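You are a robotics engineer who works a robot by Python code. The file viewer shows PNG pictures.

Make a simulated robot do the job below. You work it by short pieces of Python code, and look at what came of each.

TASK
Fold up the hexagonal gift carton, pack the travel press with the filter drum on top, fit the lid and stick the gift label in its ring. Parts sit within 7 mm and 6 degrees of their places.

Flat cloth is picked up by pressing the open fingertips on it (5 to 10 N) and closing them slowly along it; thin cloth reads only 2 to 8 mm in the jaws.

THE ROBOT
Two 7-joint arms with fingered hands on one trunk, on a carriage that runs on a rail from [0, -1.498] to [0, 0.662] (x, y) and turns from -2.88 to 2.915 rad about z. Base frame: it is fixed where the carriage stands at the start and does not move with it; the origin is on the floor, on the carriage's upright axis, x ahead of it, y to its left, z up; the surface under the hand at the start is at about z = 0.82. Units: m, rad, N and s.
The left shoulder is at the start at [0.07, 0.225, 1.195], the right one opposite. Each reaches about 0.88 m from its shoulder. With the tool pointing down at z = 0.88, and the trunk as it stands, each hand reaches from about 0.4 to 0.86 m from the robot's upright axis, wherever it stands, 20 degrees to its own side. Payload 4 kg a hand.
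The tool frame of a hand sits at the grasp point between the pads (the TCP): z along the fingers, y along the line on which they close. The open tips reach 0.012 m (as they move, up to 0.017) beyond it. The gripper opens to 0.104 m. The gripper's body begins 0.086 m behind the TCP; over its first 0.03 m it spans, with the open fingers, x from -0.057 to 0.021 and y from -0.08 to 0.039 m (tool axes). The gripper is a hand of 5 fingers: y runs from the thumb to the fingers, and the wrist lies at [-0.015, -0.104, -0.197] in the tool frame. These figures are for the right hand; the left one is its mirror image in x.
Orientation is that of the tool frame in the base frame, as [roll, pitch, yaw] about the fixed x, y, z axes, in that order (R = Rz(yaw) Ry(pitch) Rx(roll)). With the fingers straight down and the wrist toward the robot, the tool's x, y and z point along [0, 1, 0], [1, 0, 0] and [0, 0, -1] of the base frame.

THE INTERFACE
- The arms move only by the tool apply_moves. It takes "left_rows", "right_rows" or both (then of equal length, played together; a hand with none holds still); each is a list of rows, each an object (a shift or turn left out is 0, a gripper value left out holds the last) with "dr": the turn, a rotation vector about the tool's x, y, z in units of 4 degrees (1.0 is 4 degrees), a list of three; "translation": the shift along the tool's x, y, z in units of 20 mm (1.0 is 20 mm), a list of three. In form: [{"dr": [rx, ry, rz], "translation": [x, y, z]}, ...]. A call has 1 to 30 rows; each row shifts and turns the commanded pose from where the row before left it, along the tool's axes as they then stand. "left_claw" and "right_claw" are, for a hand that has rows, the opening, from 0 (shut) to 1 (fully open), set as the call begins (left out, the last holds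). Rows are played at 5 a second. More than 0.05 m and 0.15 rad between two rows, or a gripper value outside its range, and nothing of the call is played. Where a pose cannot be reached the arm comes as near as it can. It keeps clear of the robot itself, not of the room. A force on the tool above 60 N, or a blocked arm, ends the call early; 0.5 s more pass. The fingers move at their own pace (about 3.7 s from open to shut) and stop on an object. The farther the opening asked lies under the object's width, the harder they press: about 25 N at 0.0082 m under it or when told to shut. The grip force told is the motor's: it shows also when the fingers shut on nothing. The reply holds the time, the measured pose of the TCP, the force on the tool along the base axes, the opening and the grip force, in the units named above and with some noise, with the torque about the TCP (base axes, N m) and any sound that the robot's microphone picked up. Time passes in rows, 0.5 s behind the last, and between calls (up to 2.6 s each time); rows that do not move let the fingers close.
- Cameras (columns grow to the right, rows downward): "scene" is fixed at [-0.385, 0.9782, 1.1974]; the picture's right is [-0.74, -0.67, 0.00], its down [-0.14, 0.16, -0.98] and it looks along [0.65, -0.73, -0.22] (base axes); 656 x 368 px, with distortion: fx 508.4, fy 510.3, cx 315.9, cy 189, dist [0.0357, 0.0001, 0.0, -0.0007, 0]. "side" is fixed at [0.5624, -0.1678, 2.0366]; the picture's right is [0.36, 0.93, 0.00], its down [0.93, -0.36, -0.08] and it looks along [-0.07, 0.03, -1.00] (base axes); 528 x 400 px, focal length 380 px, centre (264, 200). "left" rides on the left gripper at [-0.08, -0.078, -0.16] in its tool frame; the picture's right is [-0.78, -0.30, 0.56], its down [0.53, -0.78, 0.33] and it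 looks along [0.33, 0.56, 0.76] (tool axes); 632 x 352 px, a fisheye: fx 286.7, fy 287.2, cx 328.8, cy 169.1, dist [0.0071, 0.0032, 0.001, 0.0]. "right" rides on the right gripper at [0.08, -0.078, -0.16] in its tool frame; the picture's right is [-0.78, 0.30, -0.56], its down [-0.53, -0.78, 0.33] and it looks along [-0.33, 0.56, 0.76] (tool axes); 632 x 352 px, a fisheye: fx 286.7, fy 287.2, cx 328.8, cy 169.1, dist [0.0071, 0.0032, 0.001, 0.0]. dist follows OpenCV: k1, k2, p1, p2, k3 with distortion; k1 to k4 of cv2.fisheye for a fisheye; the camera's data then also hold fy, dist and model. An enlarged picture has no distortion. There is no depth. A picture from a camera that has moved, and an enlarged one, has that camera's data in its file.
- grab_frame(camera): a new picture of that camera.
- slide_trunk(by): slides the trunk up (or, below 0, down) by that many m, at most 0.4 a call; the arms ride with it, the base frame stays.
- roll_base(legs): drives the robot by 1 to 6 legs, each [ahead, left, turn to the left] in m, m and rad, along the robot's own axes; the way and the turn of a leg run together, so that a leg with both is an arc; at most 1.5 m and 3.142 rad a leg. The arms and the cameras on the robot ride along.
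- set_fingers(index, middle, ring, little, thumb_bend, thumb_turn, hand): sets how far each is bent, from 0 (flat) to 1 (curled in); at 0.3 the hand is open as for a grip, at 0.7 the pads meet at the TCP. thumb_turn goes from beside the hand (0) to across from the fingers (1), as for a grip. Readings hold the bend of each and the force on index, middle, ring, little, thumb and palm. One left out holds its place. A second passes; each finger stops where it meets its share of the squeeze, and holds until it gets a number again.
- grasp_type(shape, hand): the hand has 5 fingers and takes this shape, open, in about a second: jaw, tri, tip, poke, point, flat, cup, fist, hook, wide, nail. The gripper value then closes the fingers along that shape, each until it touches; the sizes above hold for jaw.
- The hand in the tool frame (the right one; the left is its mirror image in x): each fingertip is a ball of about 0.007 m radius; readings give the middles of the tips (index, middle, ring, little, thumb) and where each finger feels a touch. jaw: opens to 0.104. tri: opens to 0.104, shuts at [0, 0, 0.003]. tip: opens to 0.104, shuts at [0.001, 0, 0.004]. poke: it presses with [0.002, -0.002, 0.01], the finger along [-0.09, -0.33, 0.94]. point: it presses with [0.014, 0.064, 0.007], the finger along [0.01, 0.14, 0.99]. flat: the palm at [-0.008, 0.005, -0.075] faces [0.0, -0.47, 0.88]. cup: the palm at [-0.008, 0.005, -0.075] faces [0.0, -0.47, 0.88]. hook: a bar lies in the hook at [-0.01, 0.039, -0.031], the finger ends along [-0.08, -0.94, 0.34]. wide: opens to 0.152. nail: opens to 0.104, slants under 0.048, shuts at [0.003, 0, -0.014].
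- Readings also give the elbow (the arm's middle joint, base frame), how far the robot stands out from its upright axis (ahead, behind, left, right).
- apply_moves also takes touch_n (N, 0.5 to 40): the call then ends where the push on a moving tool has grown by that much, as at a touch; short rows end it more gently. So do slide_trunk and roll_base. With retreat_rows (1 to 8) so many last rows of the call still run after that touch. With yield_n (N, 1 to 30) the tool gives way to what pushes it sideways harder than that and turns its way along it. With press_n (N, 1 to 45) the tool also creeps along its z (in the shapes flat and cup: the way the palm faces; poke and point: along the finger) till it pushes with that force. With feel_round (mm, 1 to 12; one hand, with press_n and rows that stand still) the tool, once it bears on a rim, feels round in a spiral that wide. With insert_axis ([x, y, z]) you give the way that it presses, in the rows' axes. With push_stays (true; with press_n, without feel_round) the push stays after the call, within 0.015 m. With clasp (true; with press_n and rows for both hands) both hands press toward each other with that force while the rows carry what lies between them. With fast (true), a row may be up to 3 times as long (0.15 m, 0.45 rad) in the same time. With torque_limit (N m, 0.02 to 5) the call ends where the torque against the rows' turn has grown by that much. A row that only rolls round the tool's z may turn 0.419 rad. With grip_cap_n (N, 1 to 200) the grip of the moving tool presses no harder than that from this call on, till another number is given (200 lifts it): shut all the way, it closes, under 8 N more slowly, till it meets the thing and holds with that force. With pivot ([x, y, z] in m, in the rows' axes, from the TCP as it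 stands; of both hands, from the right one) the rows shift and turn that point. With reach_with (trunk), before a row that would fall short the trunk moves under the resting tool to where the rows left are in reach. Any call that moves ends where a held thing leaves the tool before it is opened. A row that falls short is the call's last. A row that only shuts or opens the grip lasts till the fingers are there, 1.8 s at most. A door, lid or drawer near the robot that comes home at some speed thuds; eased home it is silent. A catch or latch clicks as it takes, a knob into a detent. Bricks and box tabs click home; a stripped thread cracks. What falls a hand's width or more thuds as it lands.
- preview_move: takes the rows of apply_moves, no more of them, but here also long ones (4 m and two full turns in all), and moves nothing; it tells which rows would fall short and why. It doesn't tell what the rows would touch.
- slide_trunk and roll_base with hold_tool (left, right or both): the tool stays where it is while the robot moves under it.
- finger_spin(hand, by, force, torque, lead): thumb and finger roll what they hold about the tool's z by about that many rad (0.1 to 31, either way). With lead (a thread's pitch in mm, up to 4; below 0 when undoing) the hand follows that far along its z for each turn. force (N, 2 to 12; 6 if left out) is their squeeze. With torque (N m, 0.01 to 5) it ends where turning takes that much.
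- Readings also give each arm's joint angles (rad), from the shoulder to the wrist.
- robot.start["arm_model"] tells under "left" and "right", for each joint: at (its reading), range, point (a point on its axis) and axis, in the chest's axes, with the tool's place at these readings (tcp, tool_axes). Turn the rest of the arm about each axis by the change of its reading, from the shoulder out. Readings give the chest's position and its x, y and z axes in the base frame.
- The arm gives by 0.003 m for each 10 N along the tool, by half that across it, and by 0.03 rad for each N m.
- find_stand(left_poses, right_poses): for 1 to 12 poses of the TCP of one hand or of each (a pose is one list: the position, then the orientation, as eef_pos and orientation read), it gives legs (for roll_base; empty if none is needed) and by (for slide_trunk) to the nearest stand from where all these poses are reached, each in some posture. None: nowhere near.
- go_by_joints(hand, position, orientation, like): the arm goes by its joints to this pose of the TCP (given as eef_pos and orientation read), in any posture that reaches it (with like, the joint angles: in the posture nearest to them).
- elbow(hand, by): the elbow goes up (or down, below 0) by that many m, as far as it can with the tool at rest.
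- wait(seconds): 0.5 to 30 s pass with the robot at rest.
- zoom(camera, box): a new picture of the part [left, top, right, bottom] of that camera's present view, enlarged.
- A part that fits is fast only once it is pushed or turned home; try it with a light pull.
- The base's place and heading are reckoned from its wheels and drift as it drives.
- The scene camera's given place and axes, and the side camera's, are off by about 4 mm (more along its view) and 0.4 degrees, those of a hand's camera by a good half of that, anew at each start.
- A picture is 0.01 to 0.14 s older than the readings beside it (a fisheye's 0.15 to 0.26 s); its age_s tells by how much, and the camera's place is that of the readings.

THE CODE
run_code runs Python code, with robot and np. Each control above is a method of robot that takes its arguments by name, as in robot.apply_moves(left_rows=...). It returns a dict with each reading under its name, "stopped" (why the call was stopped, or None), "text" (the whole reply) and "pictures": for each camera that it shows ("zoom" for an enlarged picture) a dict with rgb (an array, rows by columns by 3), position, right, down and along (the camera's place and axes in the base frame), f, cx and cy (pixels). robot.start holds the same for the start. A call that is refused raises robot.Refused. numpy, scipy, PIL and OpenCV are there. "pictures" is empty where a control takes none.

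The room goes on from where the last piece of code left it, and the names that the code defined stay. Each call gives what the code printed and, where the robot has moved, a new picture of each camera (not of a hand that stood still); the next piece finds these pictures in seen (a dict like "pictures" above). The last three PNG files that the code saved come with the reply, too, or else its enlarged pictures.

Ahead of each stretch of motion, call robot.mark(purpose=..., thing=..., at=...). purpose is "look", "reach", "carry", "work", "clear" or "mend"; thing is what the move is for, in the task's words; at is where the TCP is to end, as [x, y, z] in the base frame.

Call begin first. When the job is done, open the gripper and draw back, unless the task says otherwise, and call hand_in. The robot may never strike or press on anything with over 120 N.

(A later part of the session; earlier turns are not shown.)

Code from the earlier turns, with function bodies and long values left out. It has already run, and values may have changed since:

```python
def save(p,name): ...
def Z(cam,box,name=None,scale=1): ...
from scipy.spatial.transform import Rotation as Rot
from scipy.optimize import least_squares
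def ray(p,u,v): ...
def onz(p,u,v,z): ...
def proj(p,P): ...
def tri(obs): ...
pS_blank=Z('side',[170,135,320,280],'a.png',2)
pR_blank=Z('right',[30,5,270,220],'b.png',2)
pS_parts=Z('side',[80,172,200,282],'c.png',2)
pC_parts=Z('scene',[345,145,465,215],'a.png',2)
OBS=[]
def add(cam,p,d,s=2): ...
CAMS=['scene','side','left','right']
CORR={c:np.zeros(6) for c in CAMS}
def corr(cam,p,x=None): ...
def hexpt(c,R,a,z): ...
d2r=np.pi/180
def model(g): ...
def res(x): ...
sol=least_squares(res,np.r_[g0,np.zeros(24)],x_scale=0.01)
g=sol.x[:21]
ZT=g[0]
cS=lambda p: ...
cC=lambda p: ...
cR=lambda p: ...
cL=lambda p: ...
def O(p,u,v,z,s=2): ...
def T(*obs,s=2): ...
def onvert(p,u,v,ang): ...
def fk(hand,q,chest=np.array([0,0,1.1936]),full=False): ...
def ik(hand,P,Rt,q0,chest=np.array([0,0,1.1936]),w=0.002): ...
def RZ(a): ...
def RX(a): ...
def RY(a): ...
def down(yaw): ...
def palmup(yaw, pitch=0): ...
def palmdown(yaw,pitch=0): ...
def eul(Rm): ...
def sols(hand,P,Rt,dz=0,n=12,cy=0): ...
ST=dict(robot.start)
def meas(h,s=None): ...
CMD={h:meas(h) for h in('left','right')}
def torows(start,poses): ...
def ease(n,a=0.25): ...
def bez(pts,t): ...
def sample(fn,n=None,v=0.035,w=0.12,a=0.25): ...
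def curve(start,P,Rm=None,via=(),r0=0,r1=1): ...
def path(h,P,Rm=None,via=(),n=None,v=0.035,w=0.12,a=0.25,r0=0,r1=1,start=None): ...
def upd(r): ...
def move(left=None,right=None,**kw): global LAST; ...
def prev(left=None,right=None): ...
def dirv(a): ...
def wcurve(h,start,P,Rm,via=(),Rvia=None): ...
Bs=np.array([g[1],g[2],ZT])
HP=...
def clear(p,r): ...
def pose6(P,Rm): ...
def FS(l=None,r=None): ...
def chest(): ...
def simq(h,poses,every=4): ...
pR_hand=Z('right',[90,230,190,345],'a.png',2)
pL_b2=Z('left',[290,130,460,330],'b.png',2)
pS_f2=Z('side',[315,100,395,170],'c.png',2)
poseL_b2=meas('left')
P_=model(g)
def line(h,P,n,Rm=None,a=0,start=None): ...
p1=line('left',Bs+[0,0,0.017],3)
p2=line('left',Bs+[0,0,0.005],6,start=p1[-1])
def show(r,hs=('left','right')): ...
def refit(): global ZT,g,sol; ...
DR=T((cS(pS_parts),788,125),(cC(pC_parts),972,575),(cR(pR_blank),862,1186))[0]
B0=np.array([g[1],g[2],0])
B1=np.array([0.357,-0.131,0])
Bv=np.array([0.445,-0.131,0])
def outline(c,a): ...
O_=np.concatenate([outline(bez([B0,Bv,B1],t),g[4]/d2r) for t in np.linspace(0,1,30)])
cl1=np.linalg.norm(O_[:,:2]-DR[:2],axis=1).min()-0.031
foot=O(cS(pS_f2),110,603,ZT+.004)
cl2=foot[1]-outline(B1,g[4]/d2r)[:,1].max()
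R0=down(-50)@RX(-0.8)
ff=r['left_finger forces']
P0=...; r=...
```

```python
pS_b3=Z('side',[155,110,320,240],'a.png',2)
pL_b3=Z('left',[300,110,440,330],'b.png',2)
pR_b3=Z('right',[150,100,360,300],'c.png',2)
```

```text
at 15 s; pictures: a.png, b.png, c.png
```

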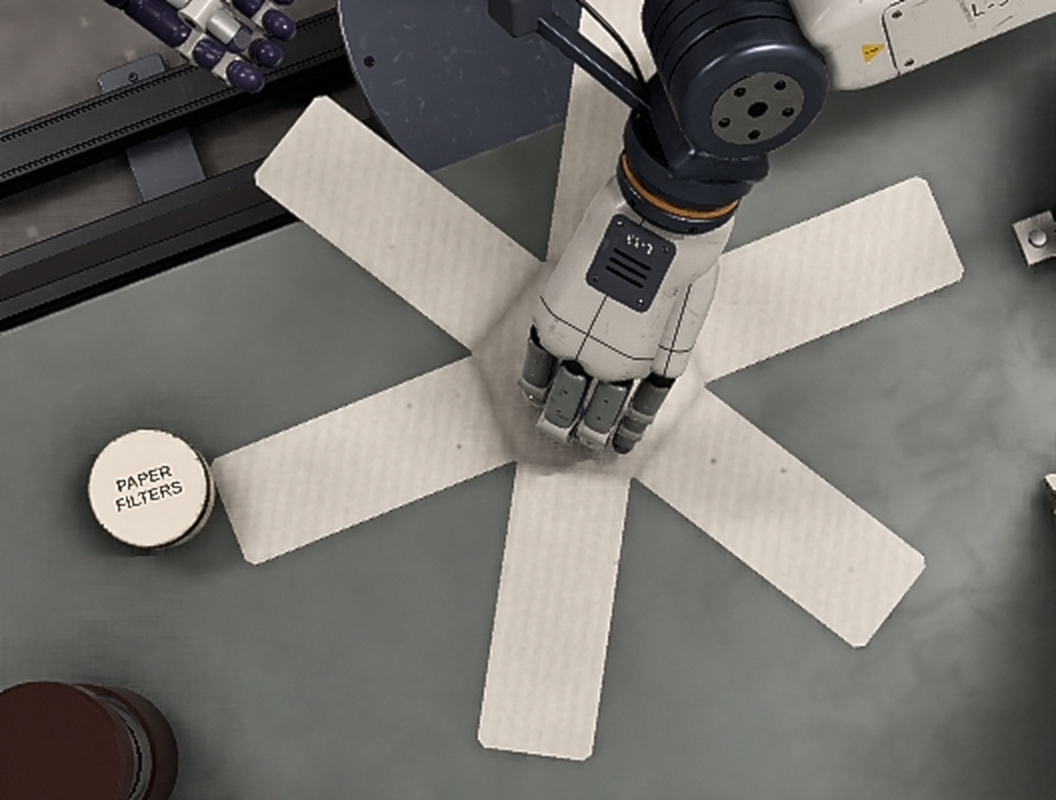

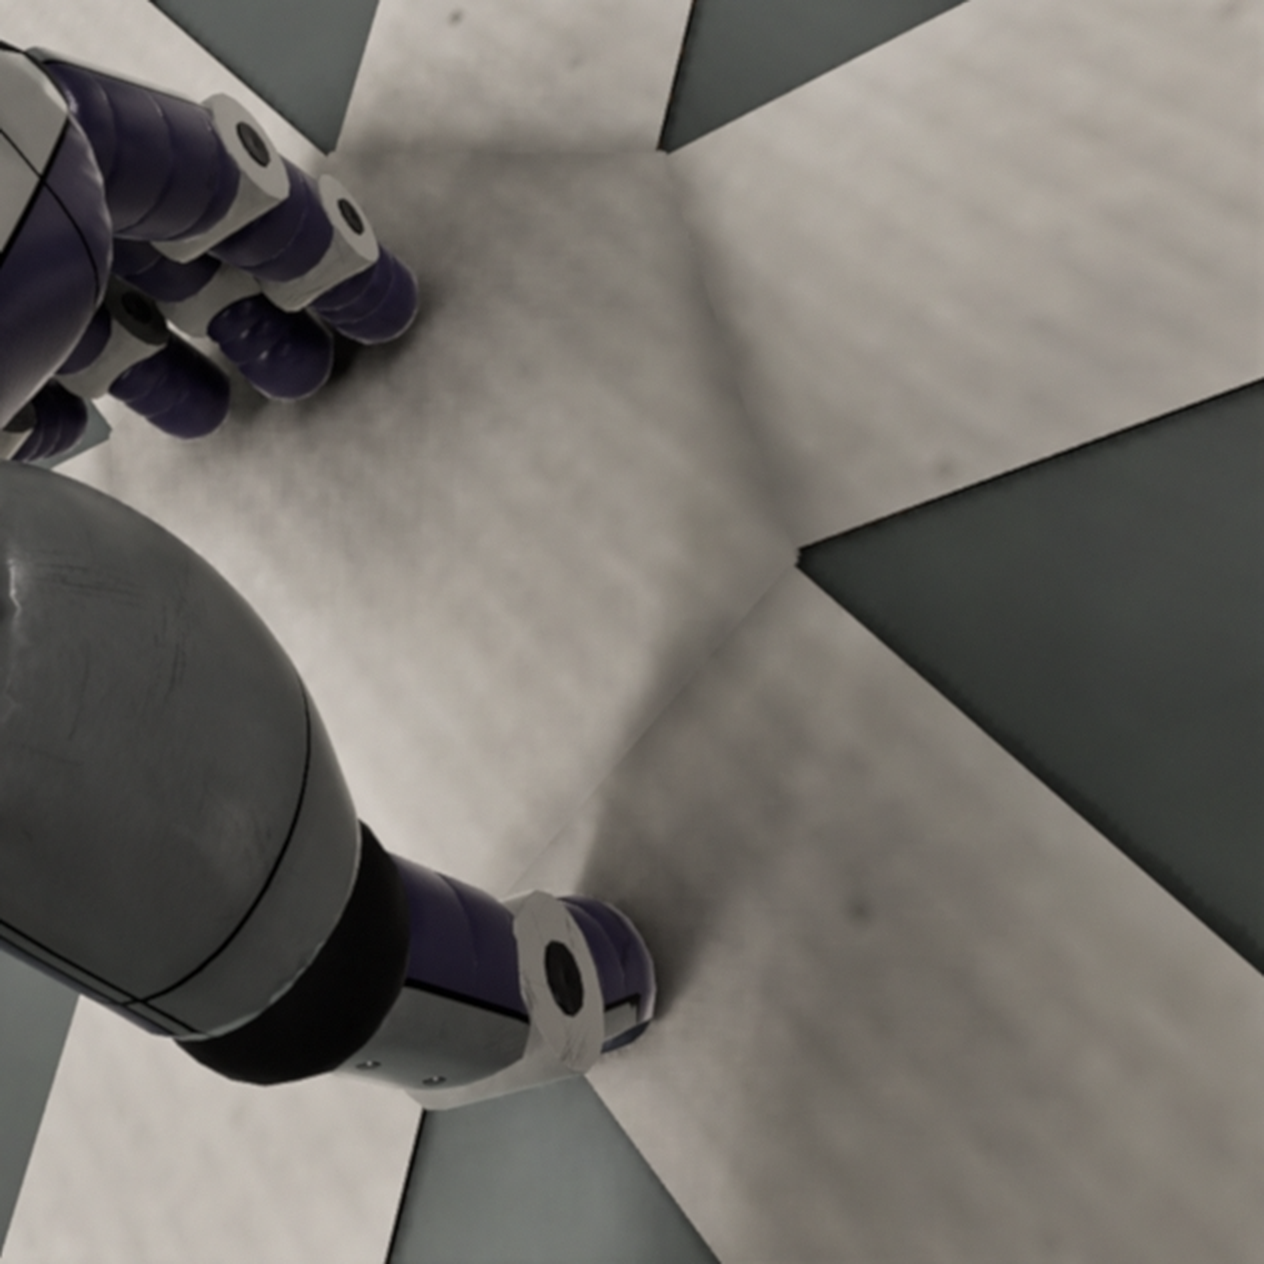

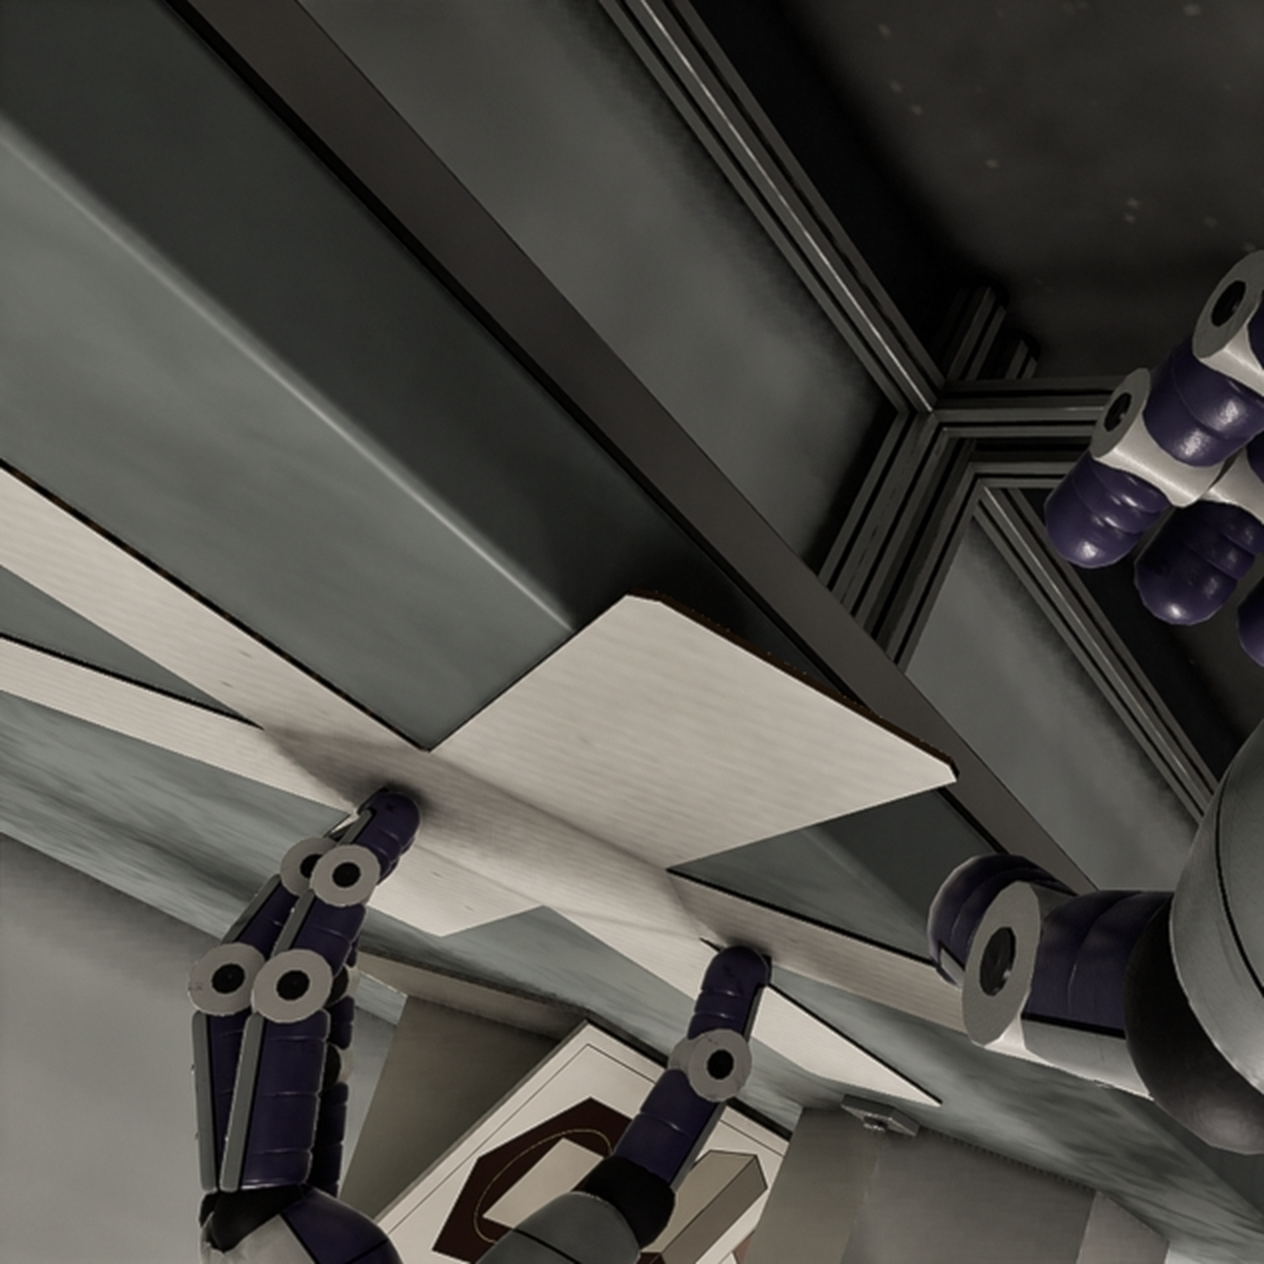

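```python
ANG=dict(zip('DCBAFE',range(0,360,60)))
def fit_blank(p,d,z):
    X={k:O(p,*uv,z) for k,uv in d.items()}
    s=least_squares(lambda x:np.concatenate([(hexpt(x,0.0618,(x[2]+ANG[k])*d2r,z)-X[k])[:2] for k in X]),[.37,-.14,0])
    return s.x,np.abs(s.fun).max()
zb=ZT+.0014
print(fit_blank(cS(pS_b3),dict(F=(472,354),E=(515,462),D=(632,478),C=(706,383),A=(545,262)),zb))
print(fit_blank(cL(pL_b3),dict(E=(331,153),F=(664,151),A=(798,558),D=(108,436)),zb))
print(fit_blank(cR(pR_b3),dict(F=(428,750),A=(668,869)),zb), O(cR(pR_b3),655,600,zb),O(cR(pR_b3),950,766,zb),O(cS(pS_b3),255,177,zb),O(cS(pS_b3),316,97,zb))
print('drum',O(cS(pS_b3),147,488,DR[2]),O(cS(pS_parts),788,125,DR[2]))
print('edge',O(cS(pS_b3),300,220,ZT),O(cR(pR_b3),573,628,ZT))
```

```text
(array([ 0.3738, -0.148 ,  1.3592]), np.float64(0.0008350187675067872))
(array([ 0.373 , -0.1473,  1.0776]), np.float64(0.00030227347952116457))
(array([ 0.371 , -0.1508,  0.4516]), np.float64(0.00012831306387514618)) [ 0.2133 -0.2769  0.8217] [ 0.1857 -0.2315  0.8217] [ 0.215  -0.2761  0.8217] [ 0.1862 -0.2311  0.8217]
drum [ 0.354  -0.3816  0.8454] [ 0.3538 -0.381   0.8454]
edge [ 0.2448 -0.262   0.8203] [ 0.2428 -0.2638  0.8203]
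at 15 s; pictures: none, as the robot has not moved
```

```python
Bc=np.array([0.373,-0.1478,0.8212])
Ppin=Bc-0.176*dirv(31.2)+0.003*dirv(-58.8);print(Ppin)
robot.mark(purpose='reach',thing='gift carton blank',at=Ppin.tolist())
r=move(right=path('right',Ppin,via=[Ppin-0.04*dirv(31.2)],n=7),right_claw=0.15)
if not r['stopped']:
    r=move(right=[CMD['right']]*2,right_claw=0)
```

```text
[ 0.224  -0.2415  0.8212]
t 16.7 stopped: None
right joints allow a turn about the tool's z of: [2.618, -0.524] | trunk travel left (down, up): [-0.83, 0.11] | chest position: [-0.001, -0.0008, 1.3335]
right pos [ 0.2221 -0.2426  0.8224] err [-1.9 -1.1  1.2] rot err deg [-0.32  0.09  0.13]
    orientation: [-1.575, -0.004, -1.024] | contact_force: [0.4, -0.4, 0.6] | torque: [0.01, 0.0, 0.0] | opening: 0.0133 | finger_force: 0.0 | shape: jaw | bend: [0.64, 0.64, 0.64, 0.64, 0.65, 1.0] | finger forces: [0.0, 0.1, 0.1, 0.0, 0.0, 0.0] | fingertips: [[0.0065, 0.014, 0.0038], [-0.0114, 0.0142, 0.0037], [-0.0275, 0.0168, 0.0005], [-0.0428, 0.017, -0.012], [0.0002, -0.0147, 0.003]] | joint angles: [-0.979, 0.176, 0.187, 1.883, 1.642, -0.555, 1.386] | elbow: [-0.1953, -0.2864, 1.129]
t 18.3 stopped: None
right joints allow a turn about the tool's z of: [2.618, -0.524] | trunk travel left (down, up): [-0.83, 0.11] | chest position: [-0.0008, -0.001, 1.3336]
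right pos [ 0.2225 -0.2427  0.8224] err [-1.5 -1.2  1.2] rot err deg [-0.42  0.03  0.24]
    orientation: [-1.575, -0.006, -1.022] | contact_force: [0.0, 0.3, -0.3] | mean force: [0.15, 0.39, 0.04] | torque: [-0.11, -0.1, 0.01] | opening: 0.0 | finger_force: 25.1 | shape: jaw | bend: [0.7, 0.7, 0.7, 0.71, 0.7, 1.0] | finger forces: [11.9, 6.5, 5.3, 0.1, 23.6, 0.0] | fingertips: [[0.007, 0.006, 0.0041], [-0.0101, 0.0062, 0.0024], [-0.0283, 0.0067, 0.0007], [-0.0409, 0.0036, -0.0119], [-0.0005, -0.0053, 0.0029]] | touch: [[0.0069, 0.0007, 0.0042], [-0.0098, 0.0011, 0.0037], [-0.0279, 0.001, 0.0008], -, [-0.0001, 0.0011, 0.003]] | joint angles: [-0.979, 0.176, 0.188, 1.883, 1.641, -0.553, 1.382] | elbow: [-0.1968, -0.2883, 1.1328]
at 18 s; pictures: scene, right, left, side
```

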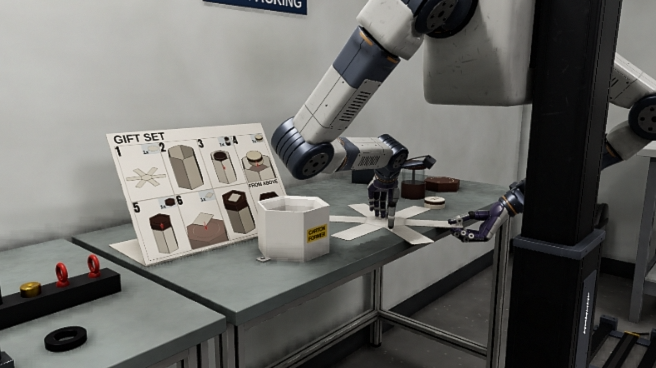

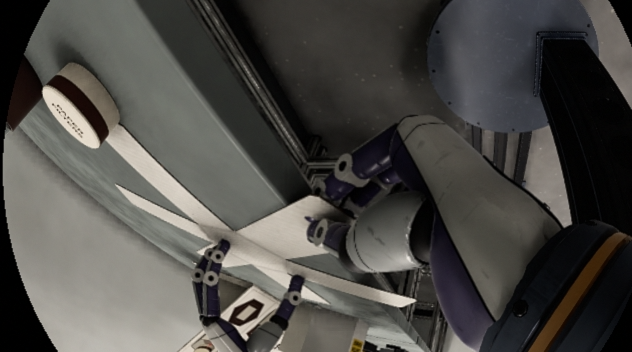

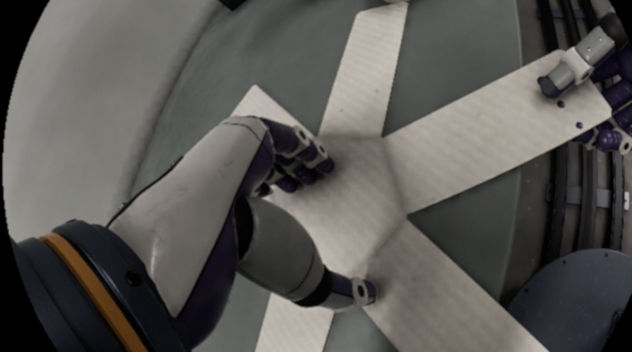

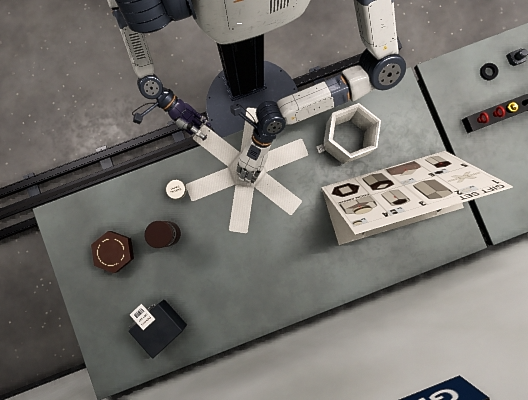

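```python
def intool(p,u,v,pose,x):
    o,d=ray(p,u/2,v/2);o=pose[1].T@(o-pose[0]);d=pose[1].T@d
    return o+d*(x-o[0])/d[0]
p=cR(pR_hand)
pts=dict(idxDIP=(597,50,-0.016),idxPIP=(502,171,-0.018),idxMCP=(420,440,-0.015),knuckle=(345,470,0.005),back=(430,665,0.01),back2=(512,868,0.01),fl1=(483,970,0.015),fl2=(897,800,0.015),ring1=(453,1100,0.015),ring2=(920,910,0.015),heel=(860,730,0.0),thMCP=(925,425,-0.003),thIP=(1058,278,-0.009),thCMC=(670,630,-0.01),midPIP=(450,168,0.002),litPIP=(608,280,0.038),litDIP=(628,186,0.036))
for k,(u,v,x) in pts.items():
    X=intool(p,u,v,poseL_b2,x);print(k,X.round(3),[(t,round(X[1]*np.cos(t*d2r)-X[2]*np.sin(t*d2r),3),round(X[1]*np.sin(t*d2r)+X[2]*np.cos(t*d2r),3)) for t in (30,37)])
pC_h2=Z('scene',[345,130,520,255],'a.png',2)
pL_rh=Z('left',[520,10,632,160],'b.png',2)
```

```text
idxDIP [-0.016  0.049 -0.01 ] [(30, np.float64(0.048), np.float64(0.016)), (37, np.float64(0.046), np.float64(0.022))]
idxPIP [-0.018  0.047 -0.036] [(30, np.float64(0.058), np.float64(-0.008)), (37, np.float64(0.059), np.float64(-0.0))]
idxMCP [-0.015  0.027 -0.079] [(30, np.float64(0.063), np.float64(-0.055)), (37, np.float64(0.069), np.float64(-0.047))]
knuckle [ 0.005  0.04  -0.089] [(30, np.float64(0.079), np.float64(-0.057)), (37, np.float64(0.086), np.float64(-0.047))]
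back [ 0.01   0.008 -0.113] [(30, np.float64(0.063), np.float64(-0.094)), (37, np.float64(0.074), np.float64(-0.086))]
back2 [ 0.01  -0.026 -0.136] [(30, np.float64(0.046), np.float64(-0.131)), (37, np.float64(0.061), np.float64(-0.124))]
fl1 [ 0.015 -0.031 -0.151] [(30, np.float64(0.049), np.float64(-0.147)), (37, np.float64(0.066), np.float64(-0.14))]
fl2 [ 0.015 -0.078 -0.112] [(30, np.float64(-0.012), np.float64(-0.136)), (37, np.float64(0.005), np.float64(-0.136))]
ring1 [ 0.015 -0.04  -0.168] [(30, np.float64(0.05), np.float64(-0.166)), (37, np.float64(0.07), np.float64(-0.158))]
ring2 [ 0.015 -0.093 -0.126] [(30, np.float64(-0.017), np.float64(-0.156)), (37, np.float64(0.002), np.float64(-0.157))]
heel [ 0.    -0.066 -0.101] [(30, np.float64(-0.007), np.float64(-0.121)), (37, np.float64(0.008), np.float64(-0.121))]
thMCP [-0.003 -0.044 -0.051] [(30, np.float64(-0.013), np.float64(-0.066)), (37, np.float64(-0.005), np.float64(-0.067))]
thIP [-0.009 -0.051 -0.017] [(30, np.float64(-0.035), np.float64(-0.04)), (37, np.float64(-0.03), np.float64(-0.044))]
thCMC [-0.01  -0.028 -0.095] [(30, np.float64(0.023), np.float64(-0.096)), (37, np.float64(0.035), np.float64(-0.092))]
midPIP [ 0.002  0.062 -0.038] [(30, np.float64(0.072), np.float64(-0.002)), (37, np.float64(0.072), np.float64(0.007))]
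litPIP [ 0.038  0.035 -0.047] [(30, np.float64(0.054), np.float64(-0.023)), (37, np.float64(0.056), np.float64(-0.016))]
litDIP [ 0.036  0.044 -0.029] [(30, np.float64(0.052), np.float64(-0.003)), (37, np.float64(0.052), np.float64(0.003))]
at 18 s; pictures: a.png, b.png
```

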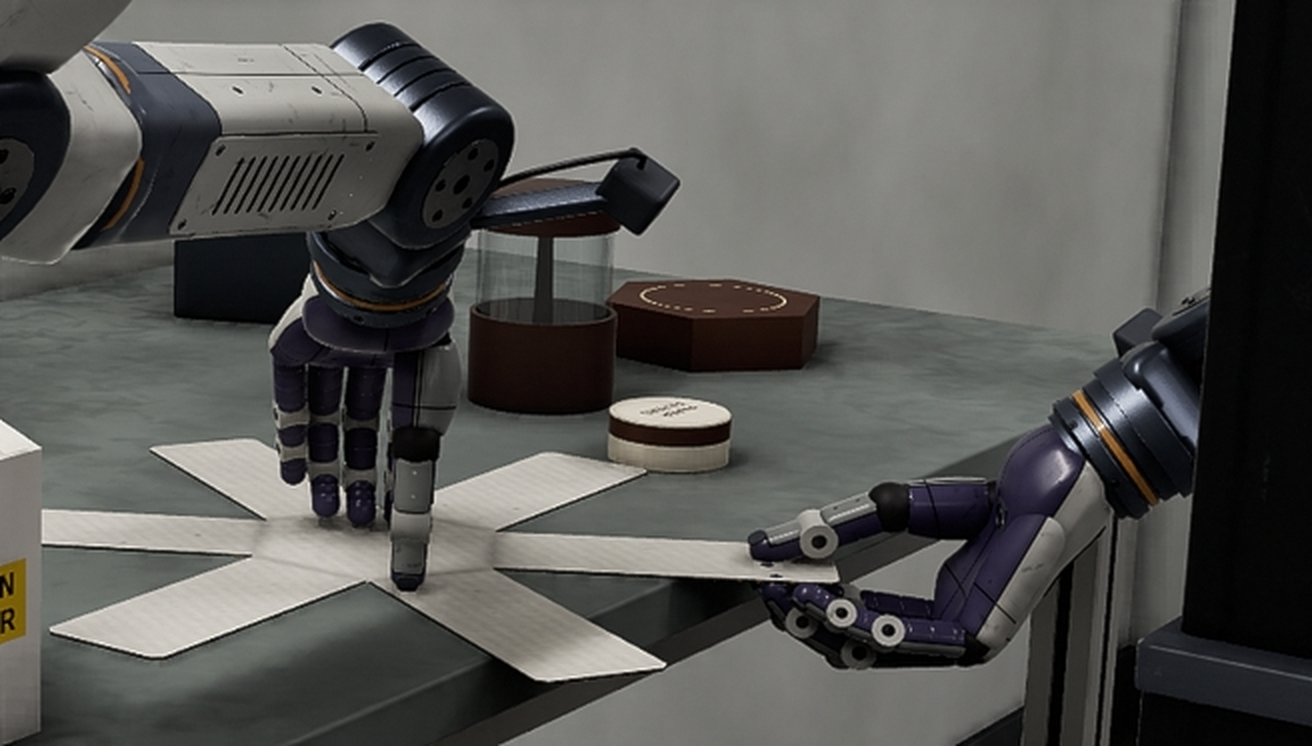

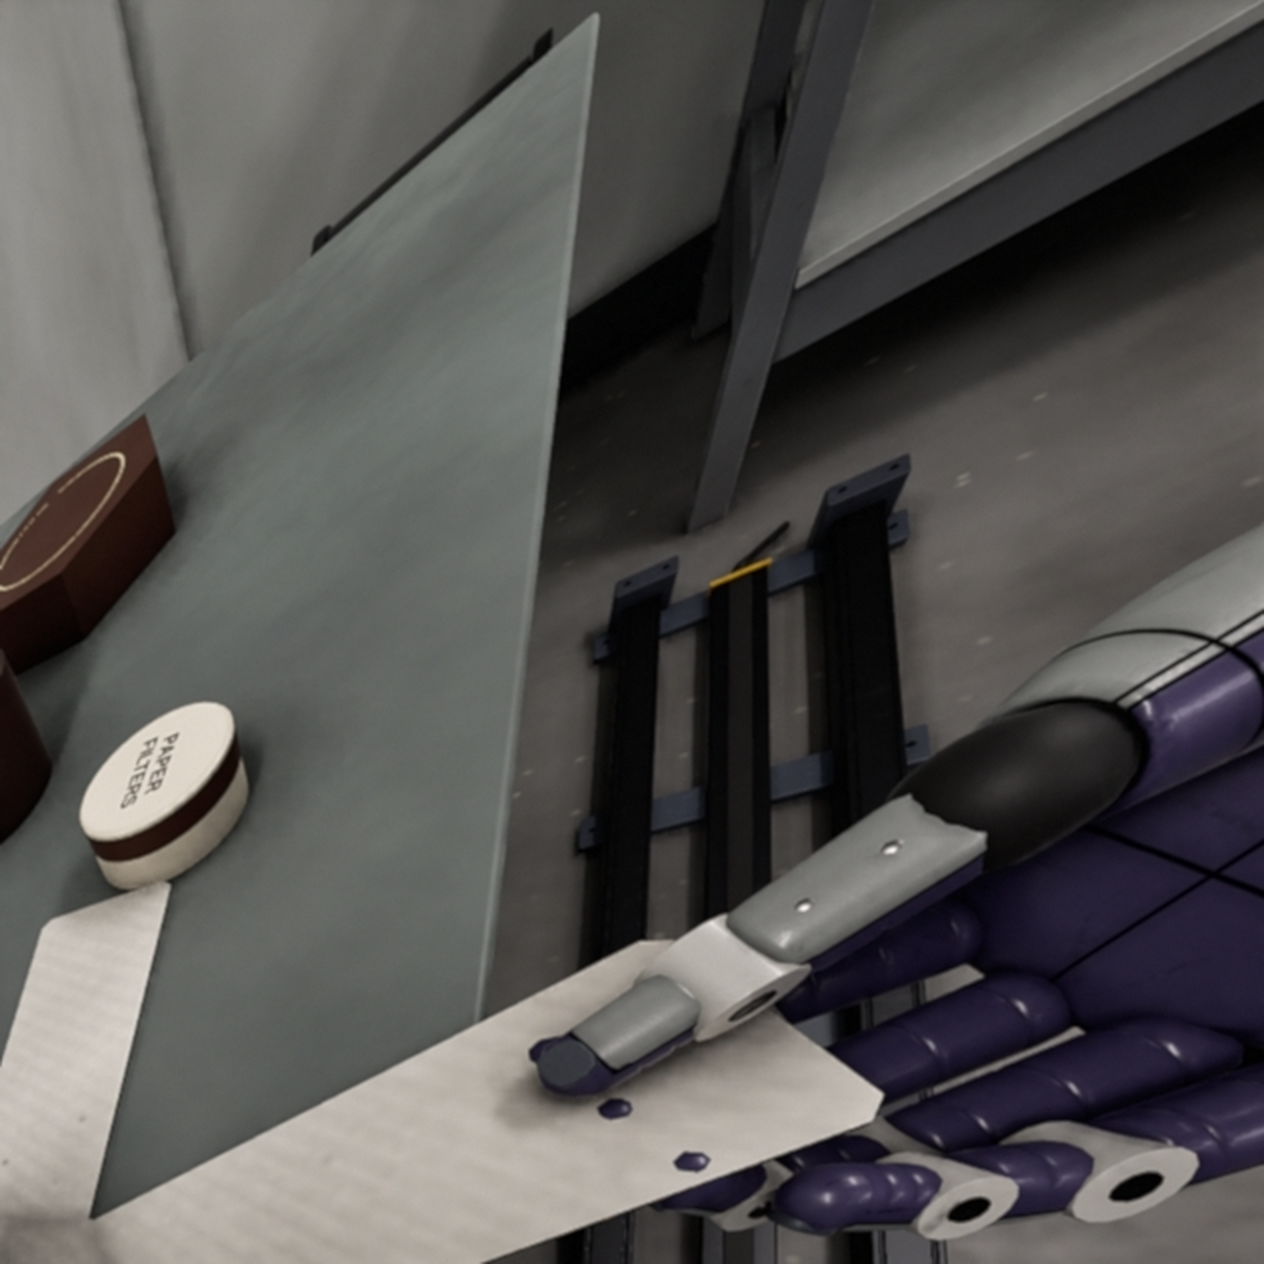

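```python
FC=np.array([g[5],g[6],ZT+g[9]])
Rpush=down(-60)@RX(34)
print(Rpush@[0,0.602,0.799])
TIP=np.array([0.0125,0.0495,0.0043])
Pw=FC+[0,0,0.06]-Rpush@TIP
P0=CMD['left'][0]
pl=path('left',Pw,Rpush,via=[P0+[0,0,0.2],[0.37,0.05,1.08]],r0=0.08)
simq('left',pl,4)
t=robot.preview_move(left_rows=torows(CMD['left'],pl))['text'];print(t)
dmin=min(np.hypot(np.maximum(np.linalg.norm((X:=p+(HP*[-1,1,1])@r_.T)[:,:2]-FC[:2],axis=1)-.084,0),np.maximum(X[:,2]-FC[2],0)).min() for p,r_ in pl);print(dmin)
if 'every row' in t and dmin>0.02 and (Rpush@[0,0.602,0.799])[2]<-0.99:
    robot.mark(purpose='reach',thing='gift carton (at the former)',at=Pw.tolist())
    r=move(left=pl)
```

```text
[ 0.0261 -0.0453 -0.999 ]
0 [ 0.354 -0.134  0.836] [ 0.7   0.21 -1.63  1.72  0.2  -1.    0.86] 0.0 [[0.284, 0.276, 1.075], [0.297, -0.041, 1.031]]
4 [ 0.355 -0.12   0.92 ] [ 0.83  0.24 -1.56  1.92  0.4  -1.22  0.82] 0.0 [[0.316, 0.285, 1.107], [0.306, -0.035, 1.121]]
8 [ 0.361 -0.032  1.018] [ 1.04  0.39 -1.4   2.14  0.86 -1.49  0.69] 0.0 [[0.349, 0.333, 1.173], [0.339, 0.019, 1.235]]
12 [0.365 0.098 1.044] [ 1.11  0.7  -1.31  2.23  1.17 -1.56  0.45] 0.0 [[0.316, 0.427, 1.217], [0.37, 0.115, 1.267]]
16 [0.364 0.205 1.026] [ 1.09  0.95 -1.32  2.22  1.25 -1.55  0.18] 0.0 [[0.26, 0.489, 1.239], [0.387, 0.195, 1.248]]
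18 [0.364 0.218 1.021] [ 1.08  0.98 -1.32  2.21  1.25 -1.55  0.14] 0.0 [[0.253, 0.496, 1.241], [0.389, 0.205, 1.243]]
every row is in reach
left fingertips at the last pose, as now bent (base frame): [[0.376, 0.184, 0.989], [0.391, 0.193, 0.989], [0.407, 0.197, 0.992], [0.425, 0.198, 1.004], [0.343, 0.255, 1.044]]
0.04074522212884779
t 22.5 stopped: None
left joints allow a turn about the tool's z of: [3.316, -2.618] | trunk travel left (down, up): [-0.829, 0.111] | chest position: [0.0013, 0.0007, 1.3362]
left pos [0.3612 0.2182 1.0187] err [-2.6 -0.  -2.4] rot err deg [ 0.38  0.16 -0.03]
    orientation: [-2.541, -0.001, 0.523] | contact_force: [-0.1, -0.3, -0.3] | torque: [0.07, 0.0, -0.04] | opening: 0.0823 | finger_force: 0.2 | shape: jaw | bend: [0.39, 0.39, 0.39, 0.38, 0.38, 0.99] | finger forces: [0.0, 0.0, 0.0, 0.0, 0.0, 0.0] | fingertips: [[-0.0063, 0.0472, 0.004], [0.0113, 0.0479, 0.0054], [0.0267, 0.0487, 0.0006], [0.0425, 0.0491, -0.0146], [-0.0002, -0.0494, 0.0023]] | joint angles: [1.073, 0.972, -1.33, 2.211, 1.239, -1.548, 0.155] | elbow: [0.256, 0.4951, 1.2386]
at 22 s; pictures: scene, right, left, side
```

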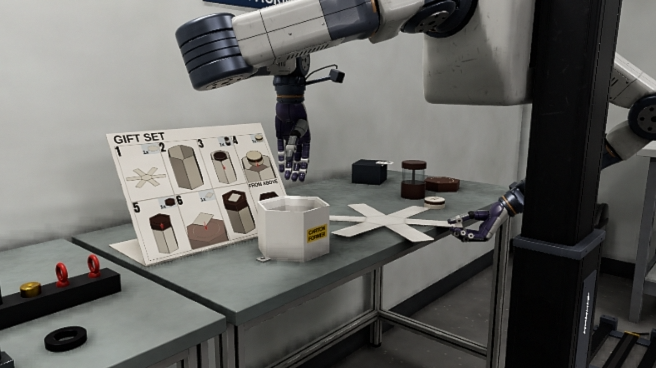

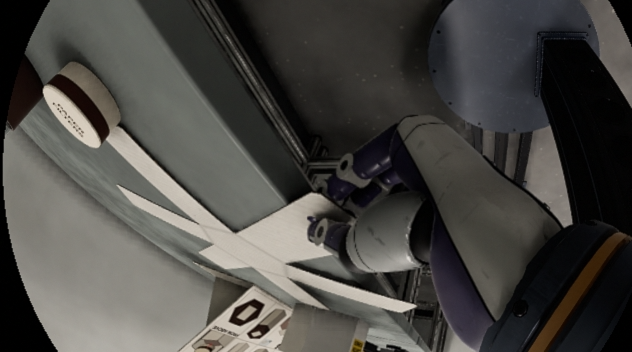

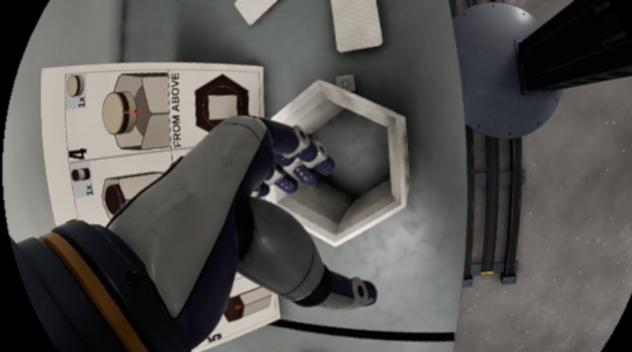

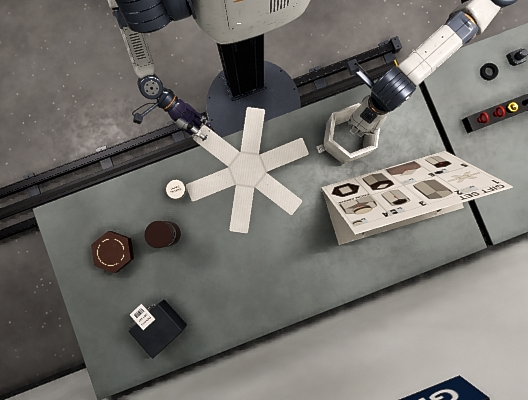

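```python
pL_f=Z('left',[255,70,420,255],'a.png',2)
pL_card=Z('left',[170,62,268,130],'b.png',1.5)
CMD['left']=(0.5*(meas('left')[0]+fk('left',ST['left_joint angles'],chest())[0]),CMD['left'][1]);print(CMD['left'][0],meas('left')[0])
robot.mark(purpose='carry',thing='gift carton blank',at=(FC-0.176*dirv(60)).tolist())
r=upd(robot.slide_trunk(by=0.09))
for h in CMD: CMD[h]=(CMD[h][0]+[0,0,0.09],CMD[h][1])
show(r)
pC_lift=Z('scene',[320,130,520,260],'c.png',2)
```

```text
[0.3624 0.2182 1.0194] [0.3612 0.2182 1.0187]
t 24.1 stopped: None
trunk travel left (down, up): [-0.919, 0.021] | chest position: [0.0011, 0.0007, 1.4242]
left pos [0.3611 0.2188 1.1089] err [-1.3  0.6 -0.5] rot err deg [0.36 0.21 0.02]
    orientation: [-2.541, 0.0, 0.524] | contact_force: [0.5, -0.3, 0.0] | torque: [-0.02, 0.0, 0.01] | opening: 0.0823 | finger_force: 0.0 | shape: jaw | bend: [0.39, 0.39, 0.39, 0.38, 0.38, 0.99] | finger forces: [0.0, 0.0, 0.0, 0.1, 0.1, 0.0] | fingertips: [[-0.0063, 0.0472, 0.004], [0.0113, 0.0479, 0.0054], [0.0267, 0.0487, 0.0006], [0.0425, 0.0491, -0.0146], [-0.0002, -0.0494, 0.0023]] | joint angles: [1.08, 0.974, -1.339, 2.211, 1.241, -1.545, 0.157] | elbow: [0.2558, 0.4943, 1.3291]
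right pos [ 0.2233 -0.2409  0.911 ] err [-0.7  0.6 -0.2] rot err deg [-0.3   0.17  0.36]
    orientation: [-1.576, -0.003, -1.02] | contact_force: [1.2, 0.6, 0.4] | torque: [0.01, 0.05, 0.01] | opening: 0.0 | finger_force: 25.0 | shape: jaw | bend: [0.7, 0.71, 0.72, 0.71, 0.7, 1.0] | finger forces: [15.2, 4.8, 2.4, 0.0, 22.1, 0.0] | fingertips: [[0.0064, 0.0066, 0.0043], [-0.0109, 0.0051, 0.0034], [-0.0269, 0.001, -0.0009], [-0.0409, 0.0036, -0.0119], [0.0012, -0.004, 0.0033]] | touch: [[0.0072, 0.0033, 0.0036], [-0.01, -0.0001, 0.0025], [-0.0264, -0.0044, -0.0002], -, [0.0002, 0.0, 0.0024]] | joint angles: [-0.977, 0.176, 0.187, 1.881, 1.641, -0.555, 1.386] | elbow: [-0.1953, -0.2879, 1.2215]
at 24 s; pictures: scene, right, left, side, a.png, b.png, c.png
```

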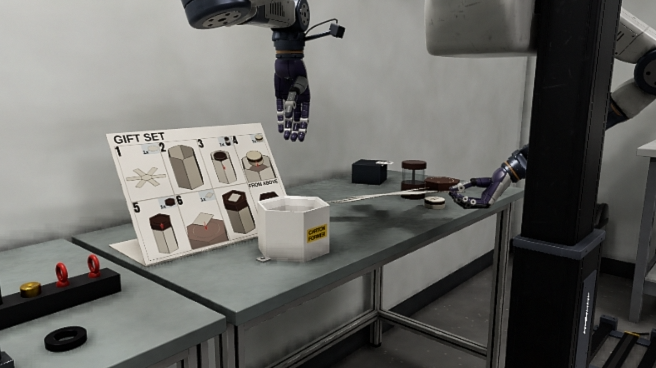

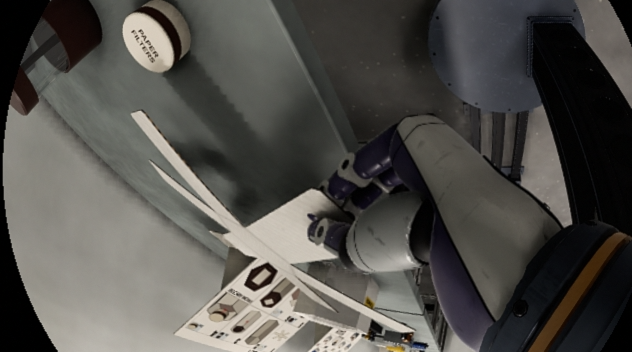

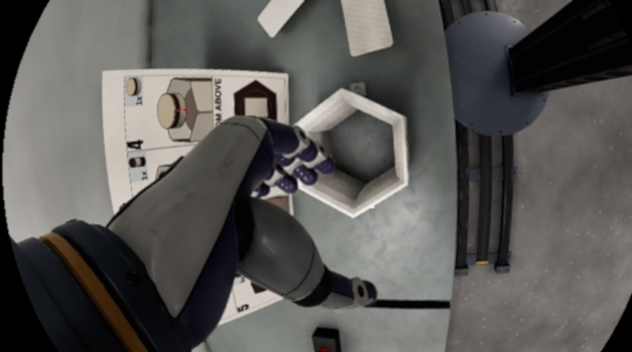

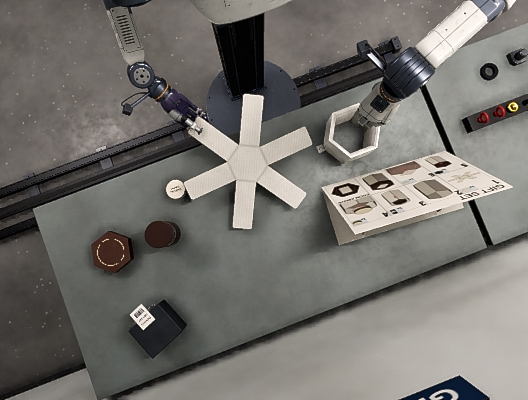

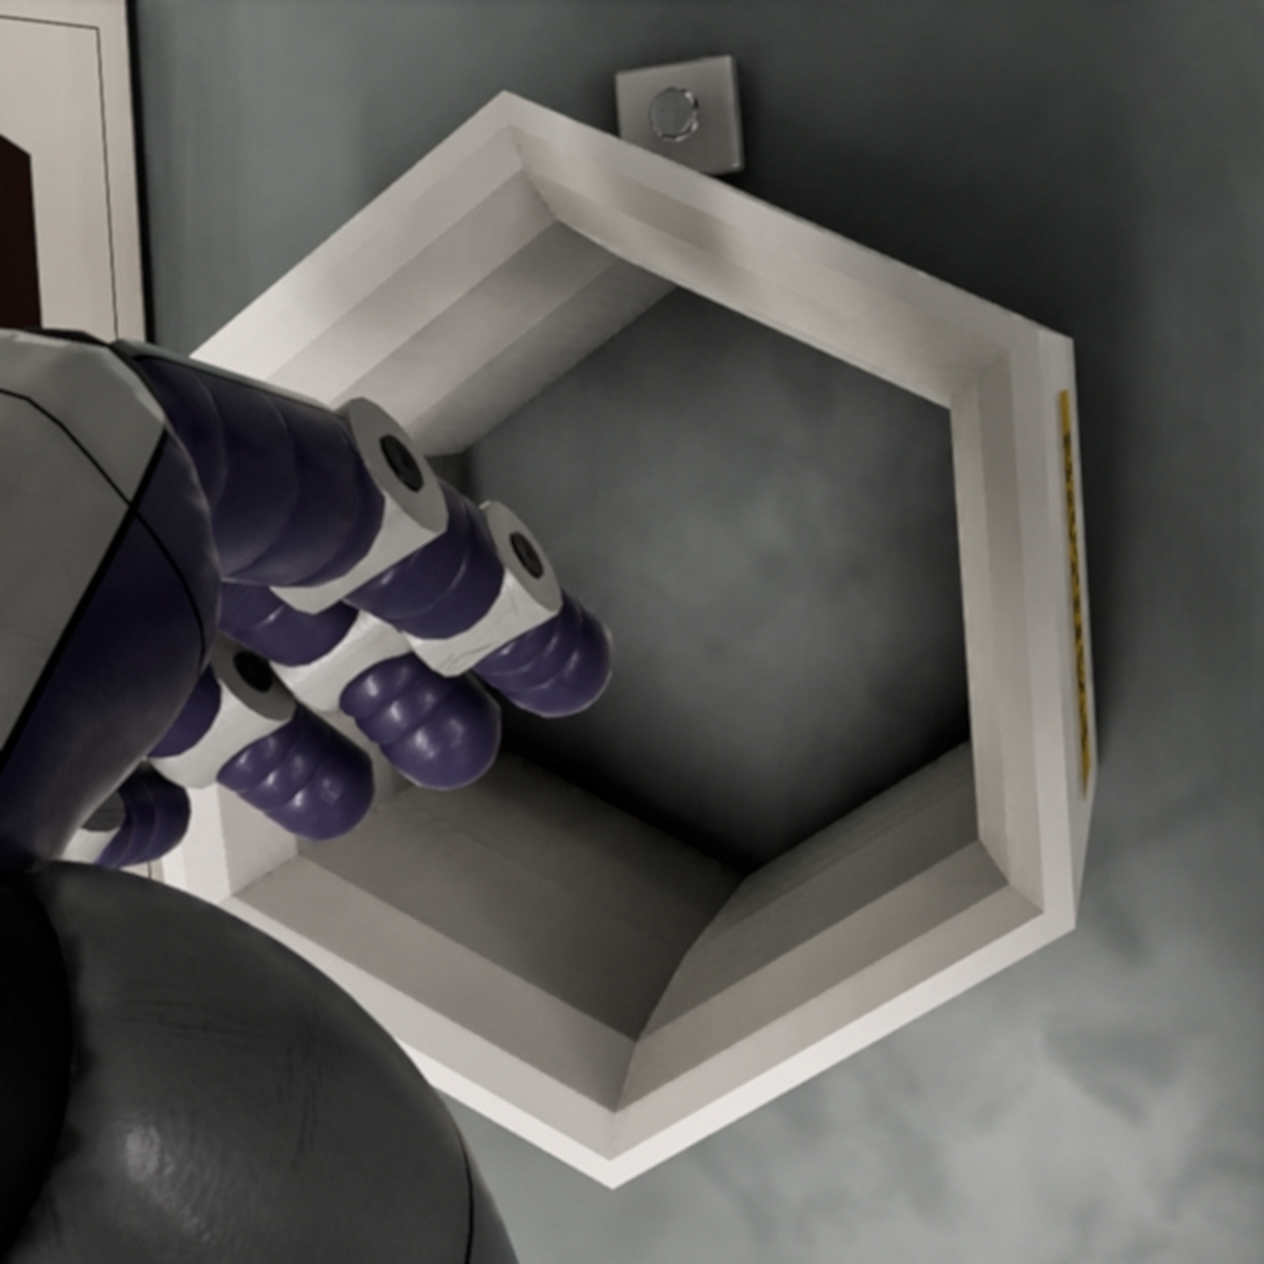

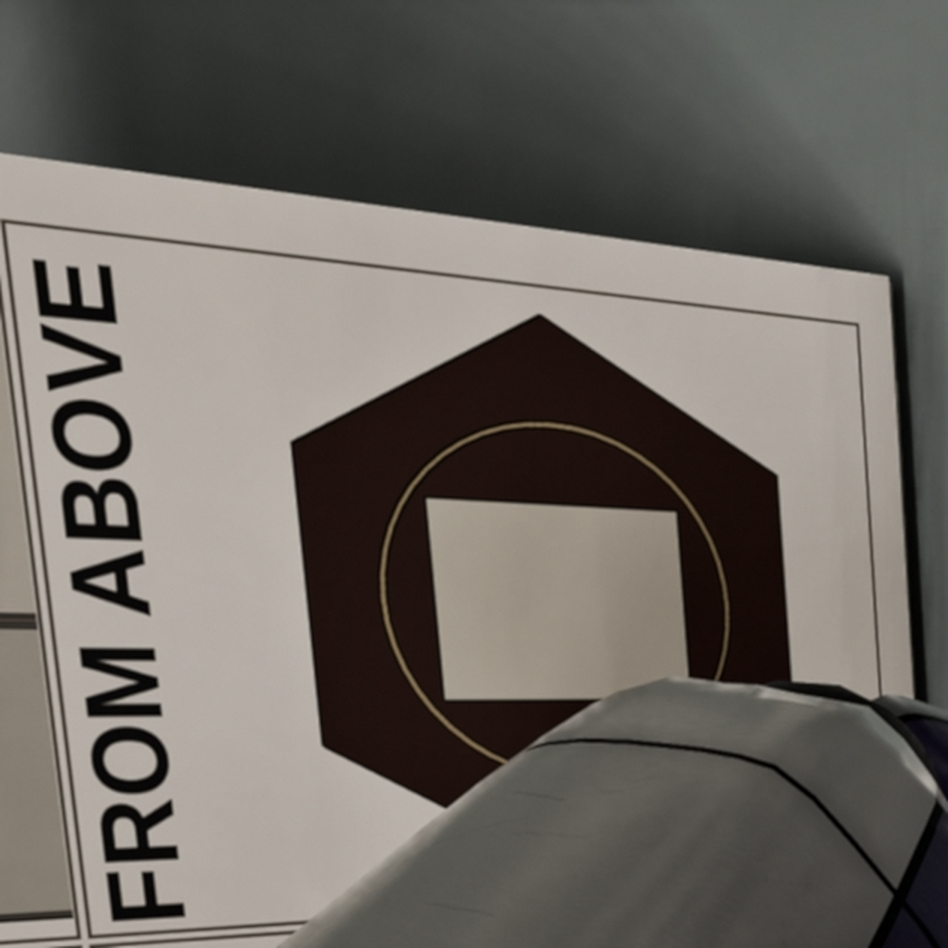

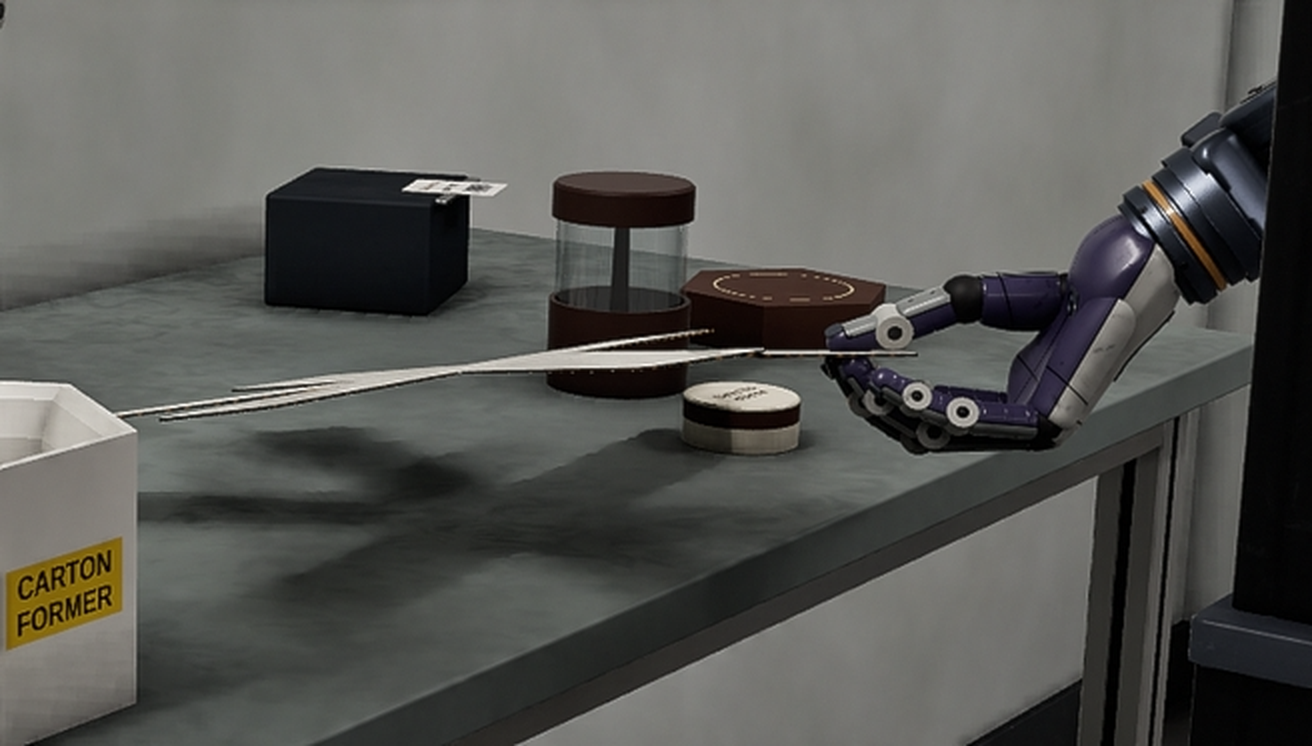

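```python
add('left',pL_f,dict(P4=(504,90),P1=(612,1190),P2=(1075,927),P3b=(1073,339)))
P_=model(g)
for cam,p,k,u,v in OBS[-4:]: print(cam,k,(onz(corr(cam,p),u,v,P_[k][2])-P_[k])*1000)
pS_b4=Z('side',[170,85,330,240],'a.png',2)
pR_b4=Z('right',[190,170,340,310],'b.png',2)
```

```text
left P4 [-0.2735  1.5106  0.    ]
left P1 [-0.2795  2.2349  0.    ]
left P2 [-0.5767  1.7126  0.    ]
left P3b [-1.3246  1.7761  0.    ]
at 24 s; pictures: a.png, b.png
```

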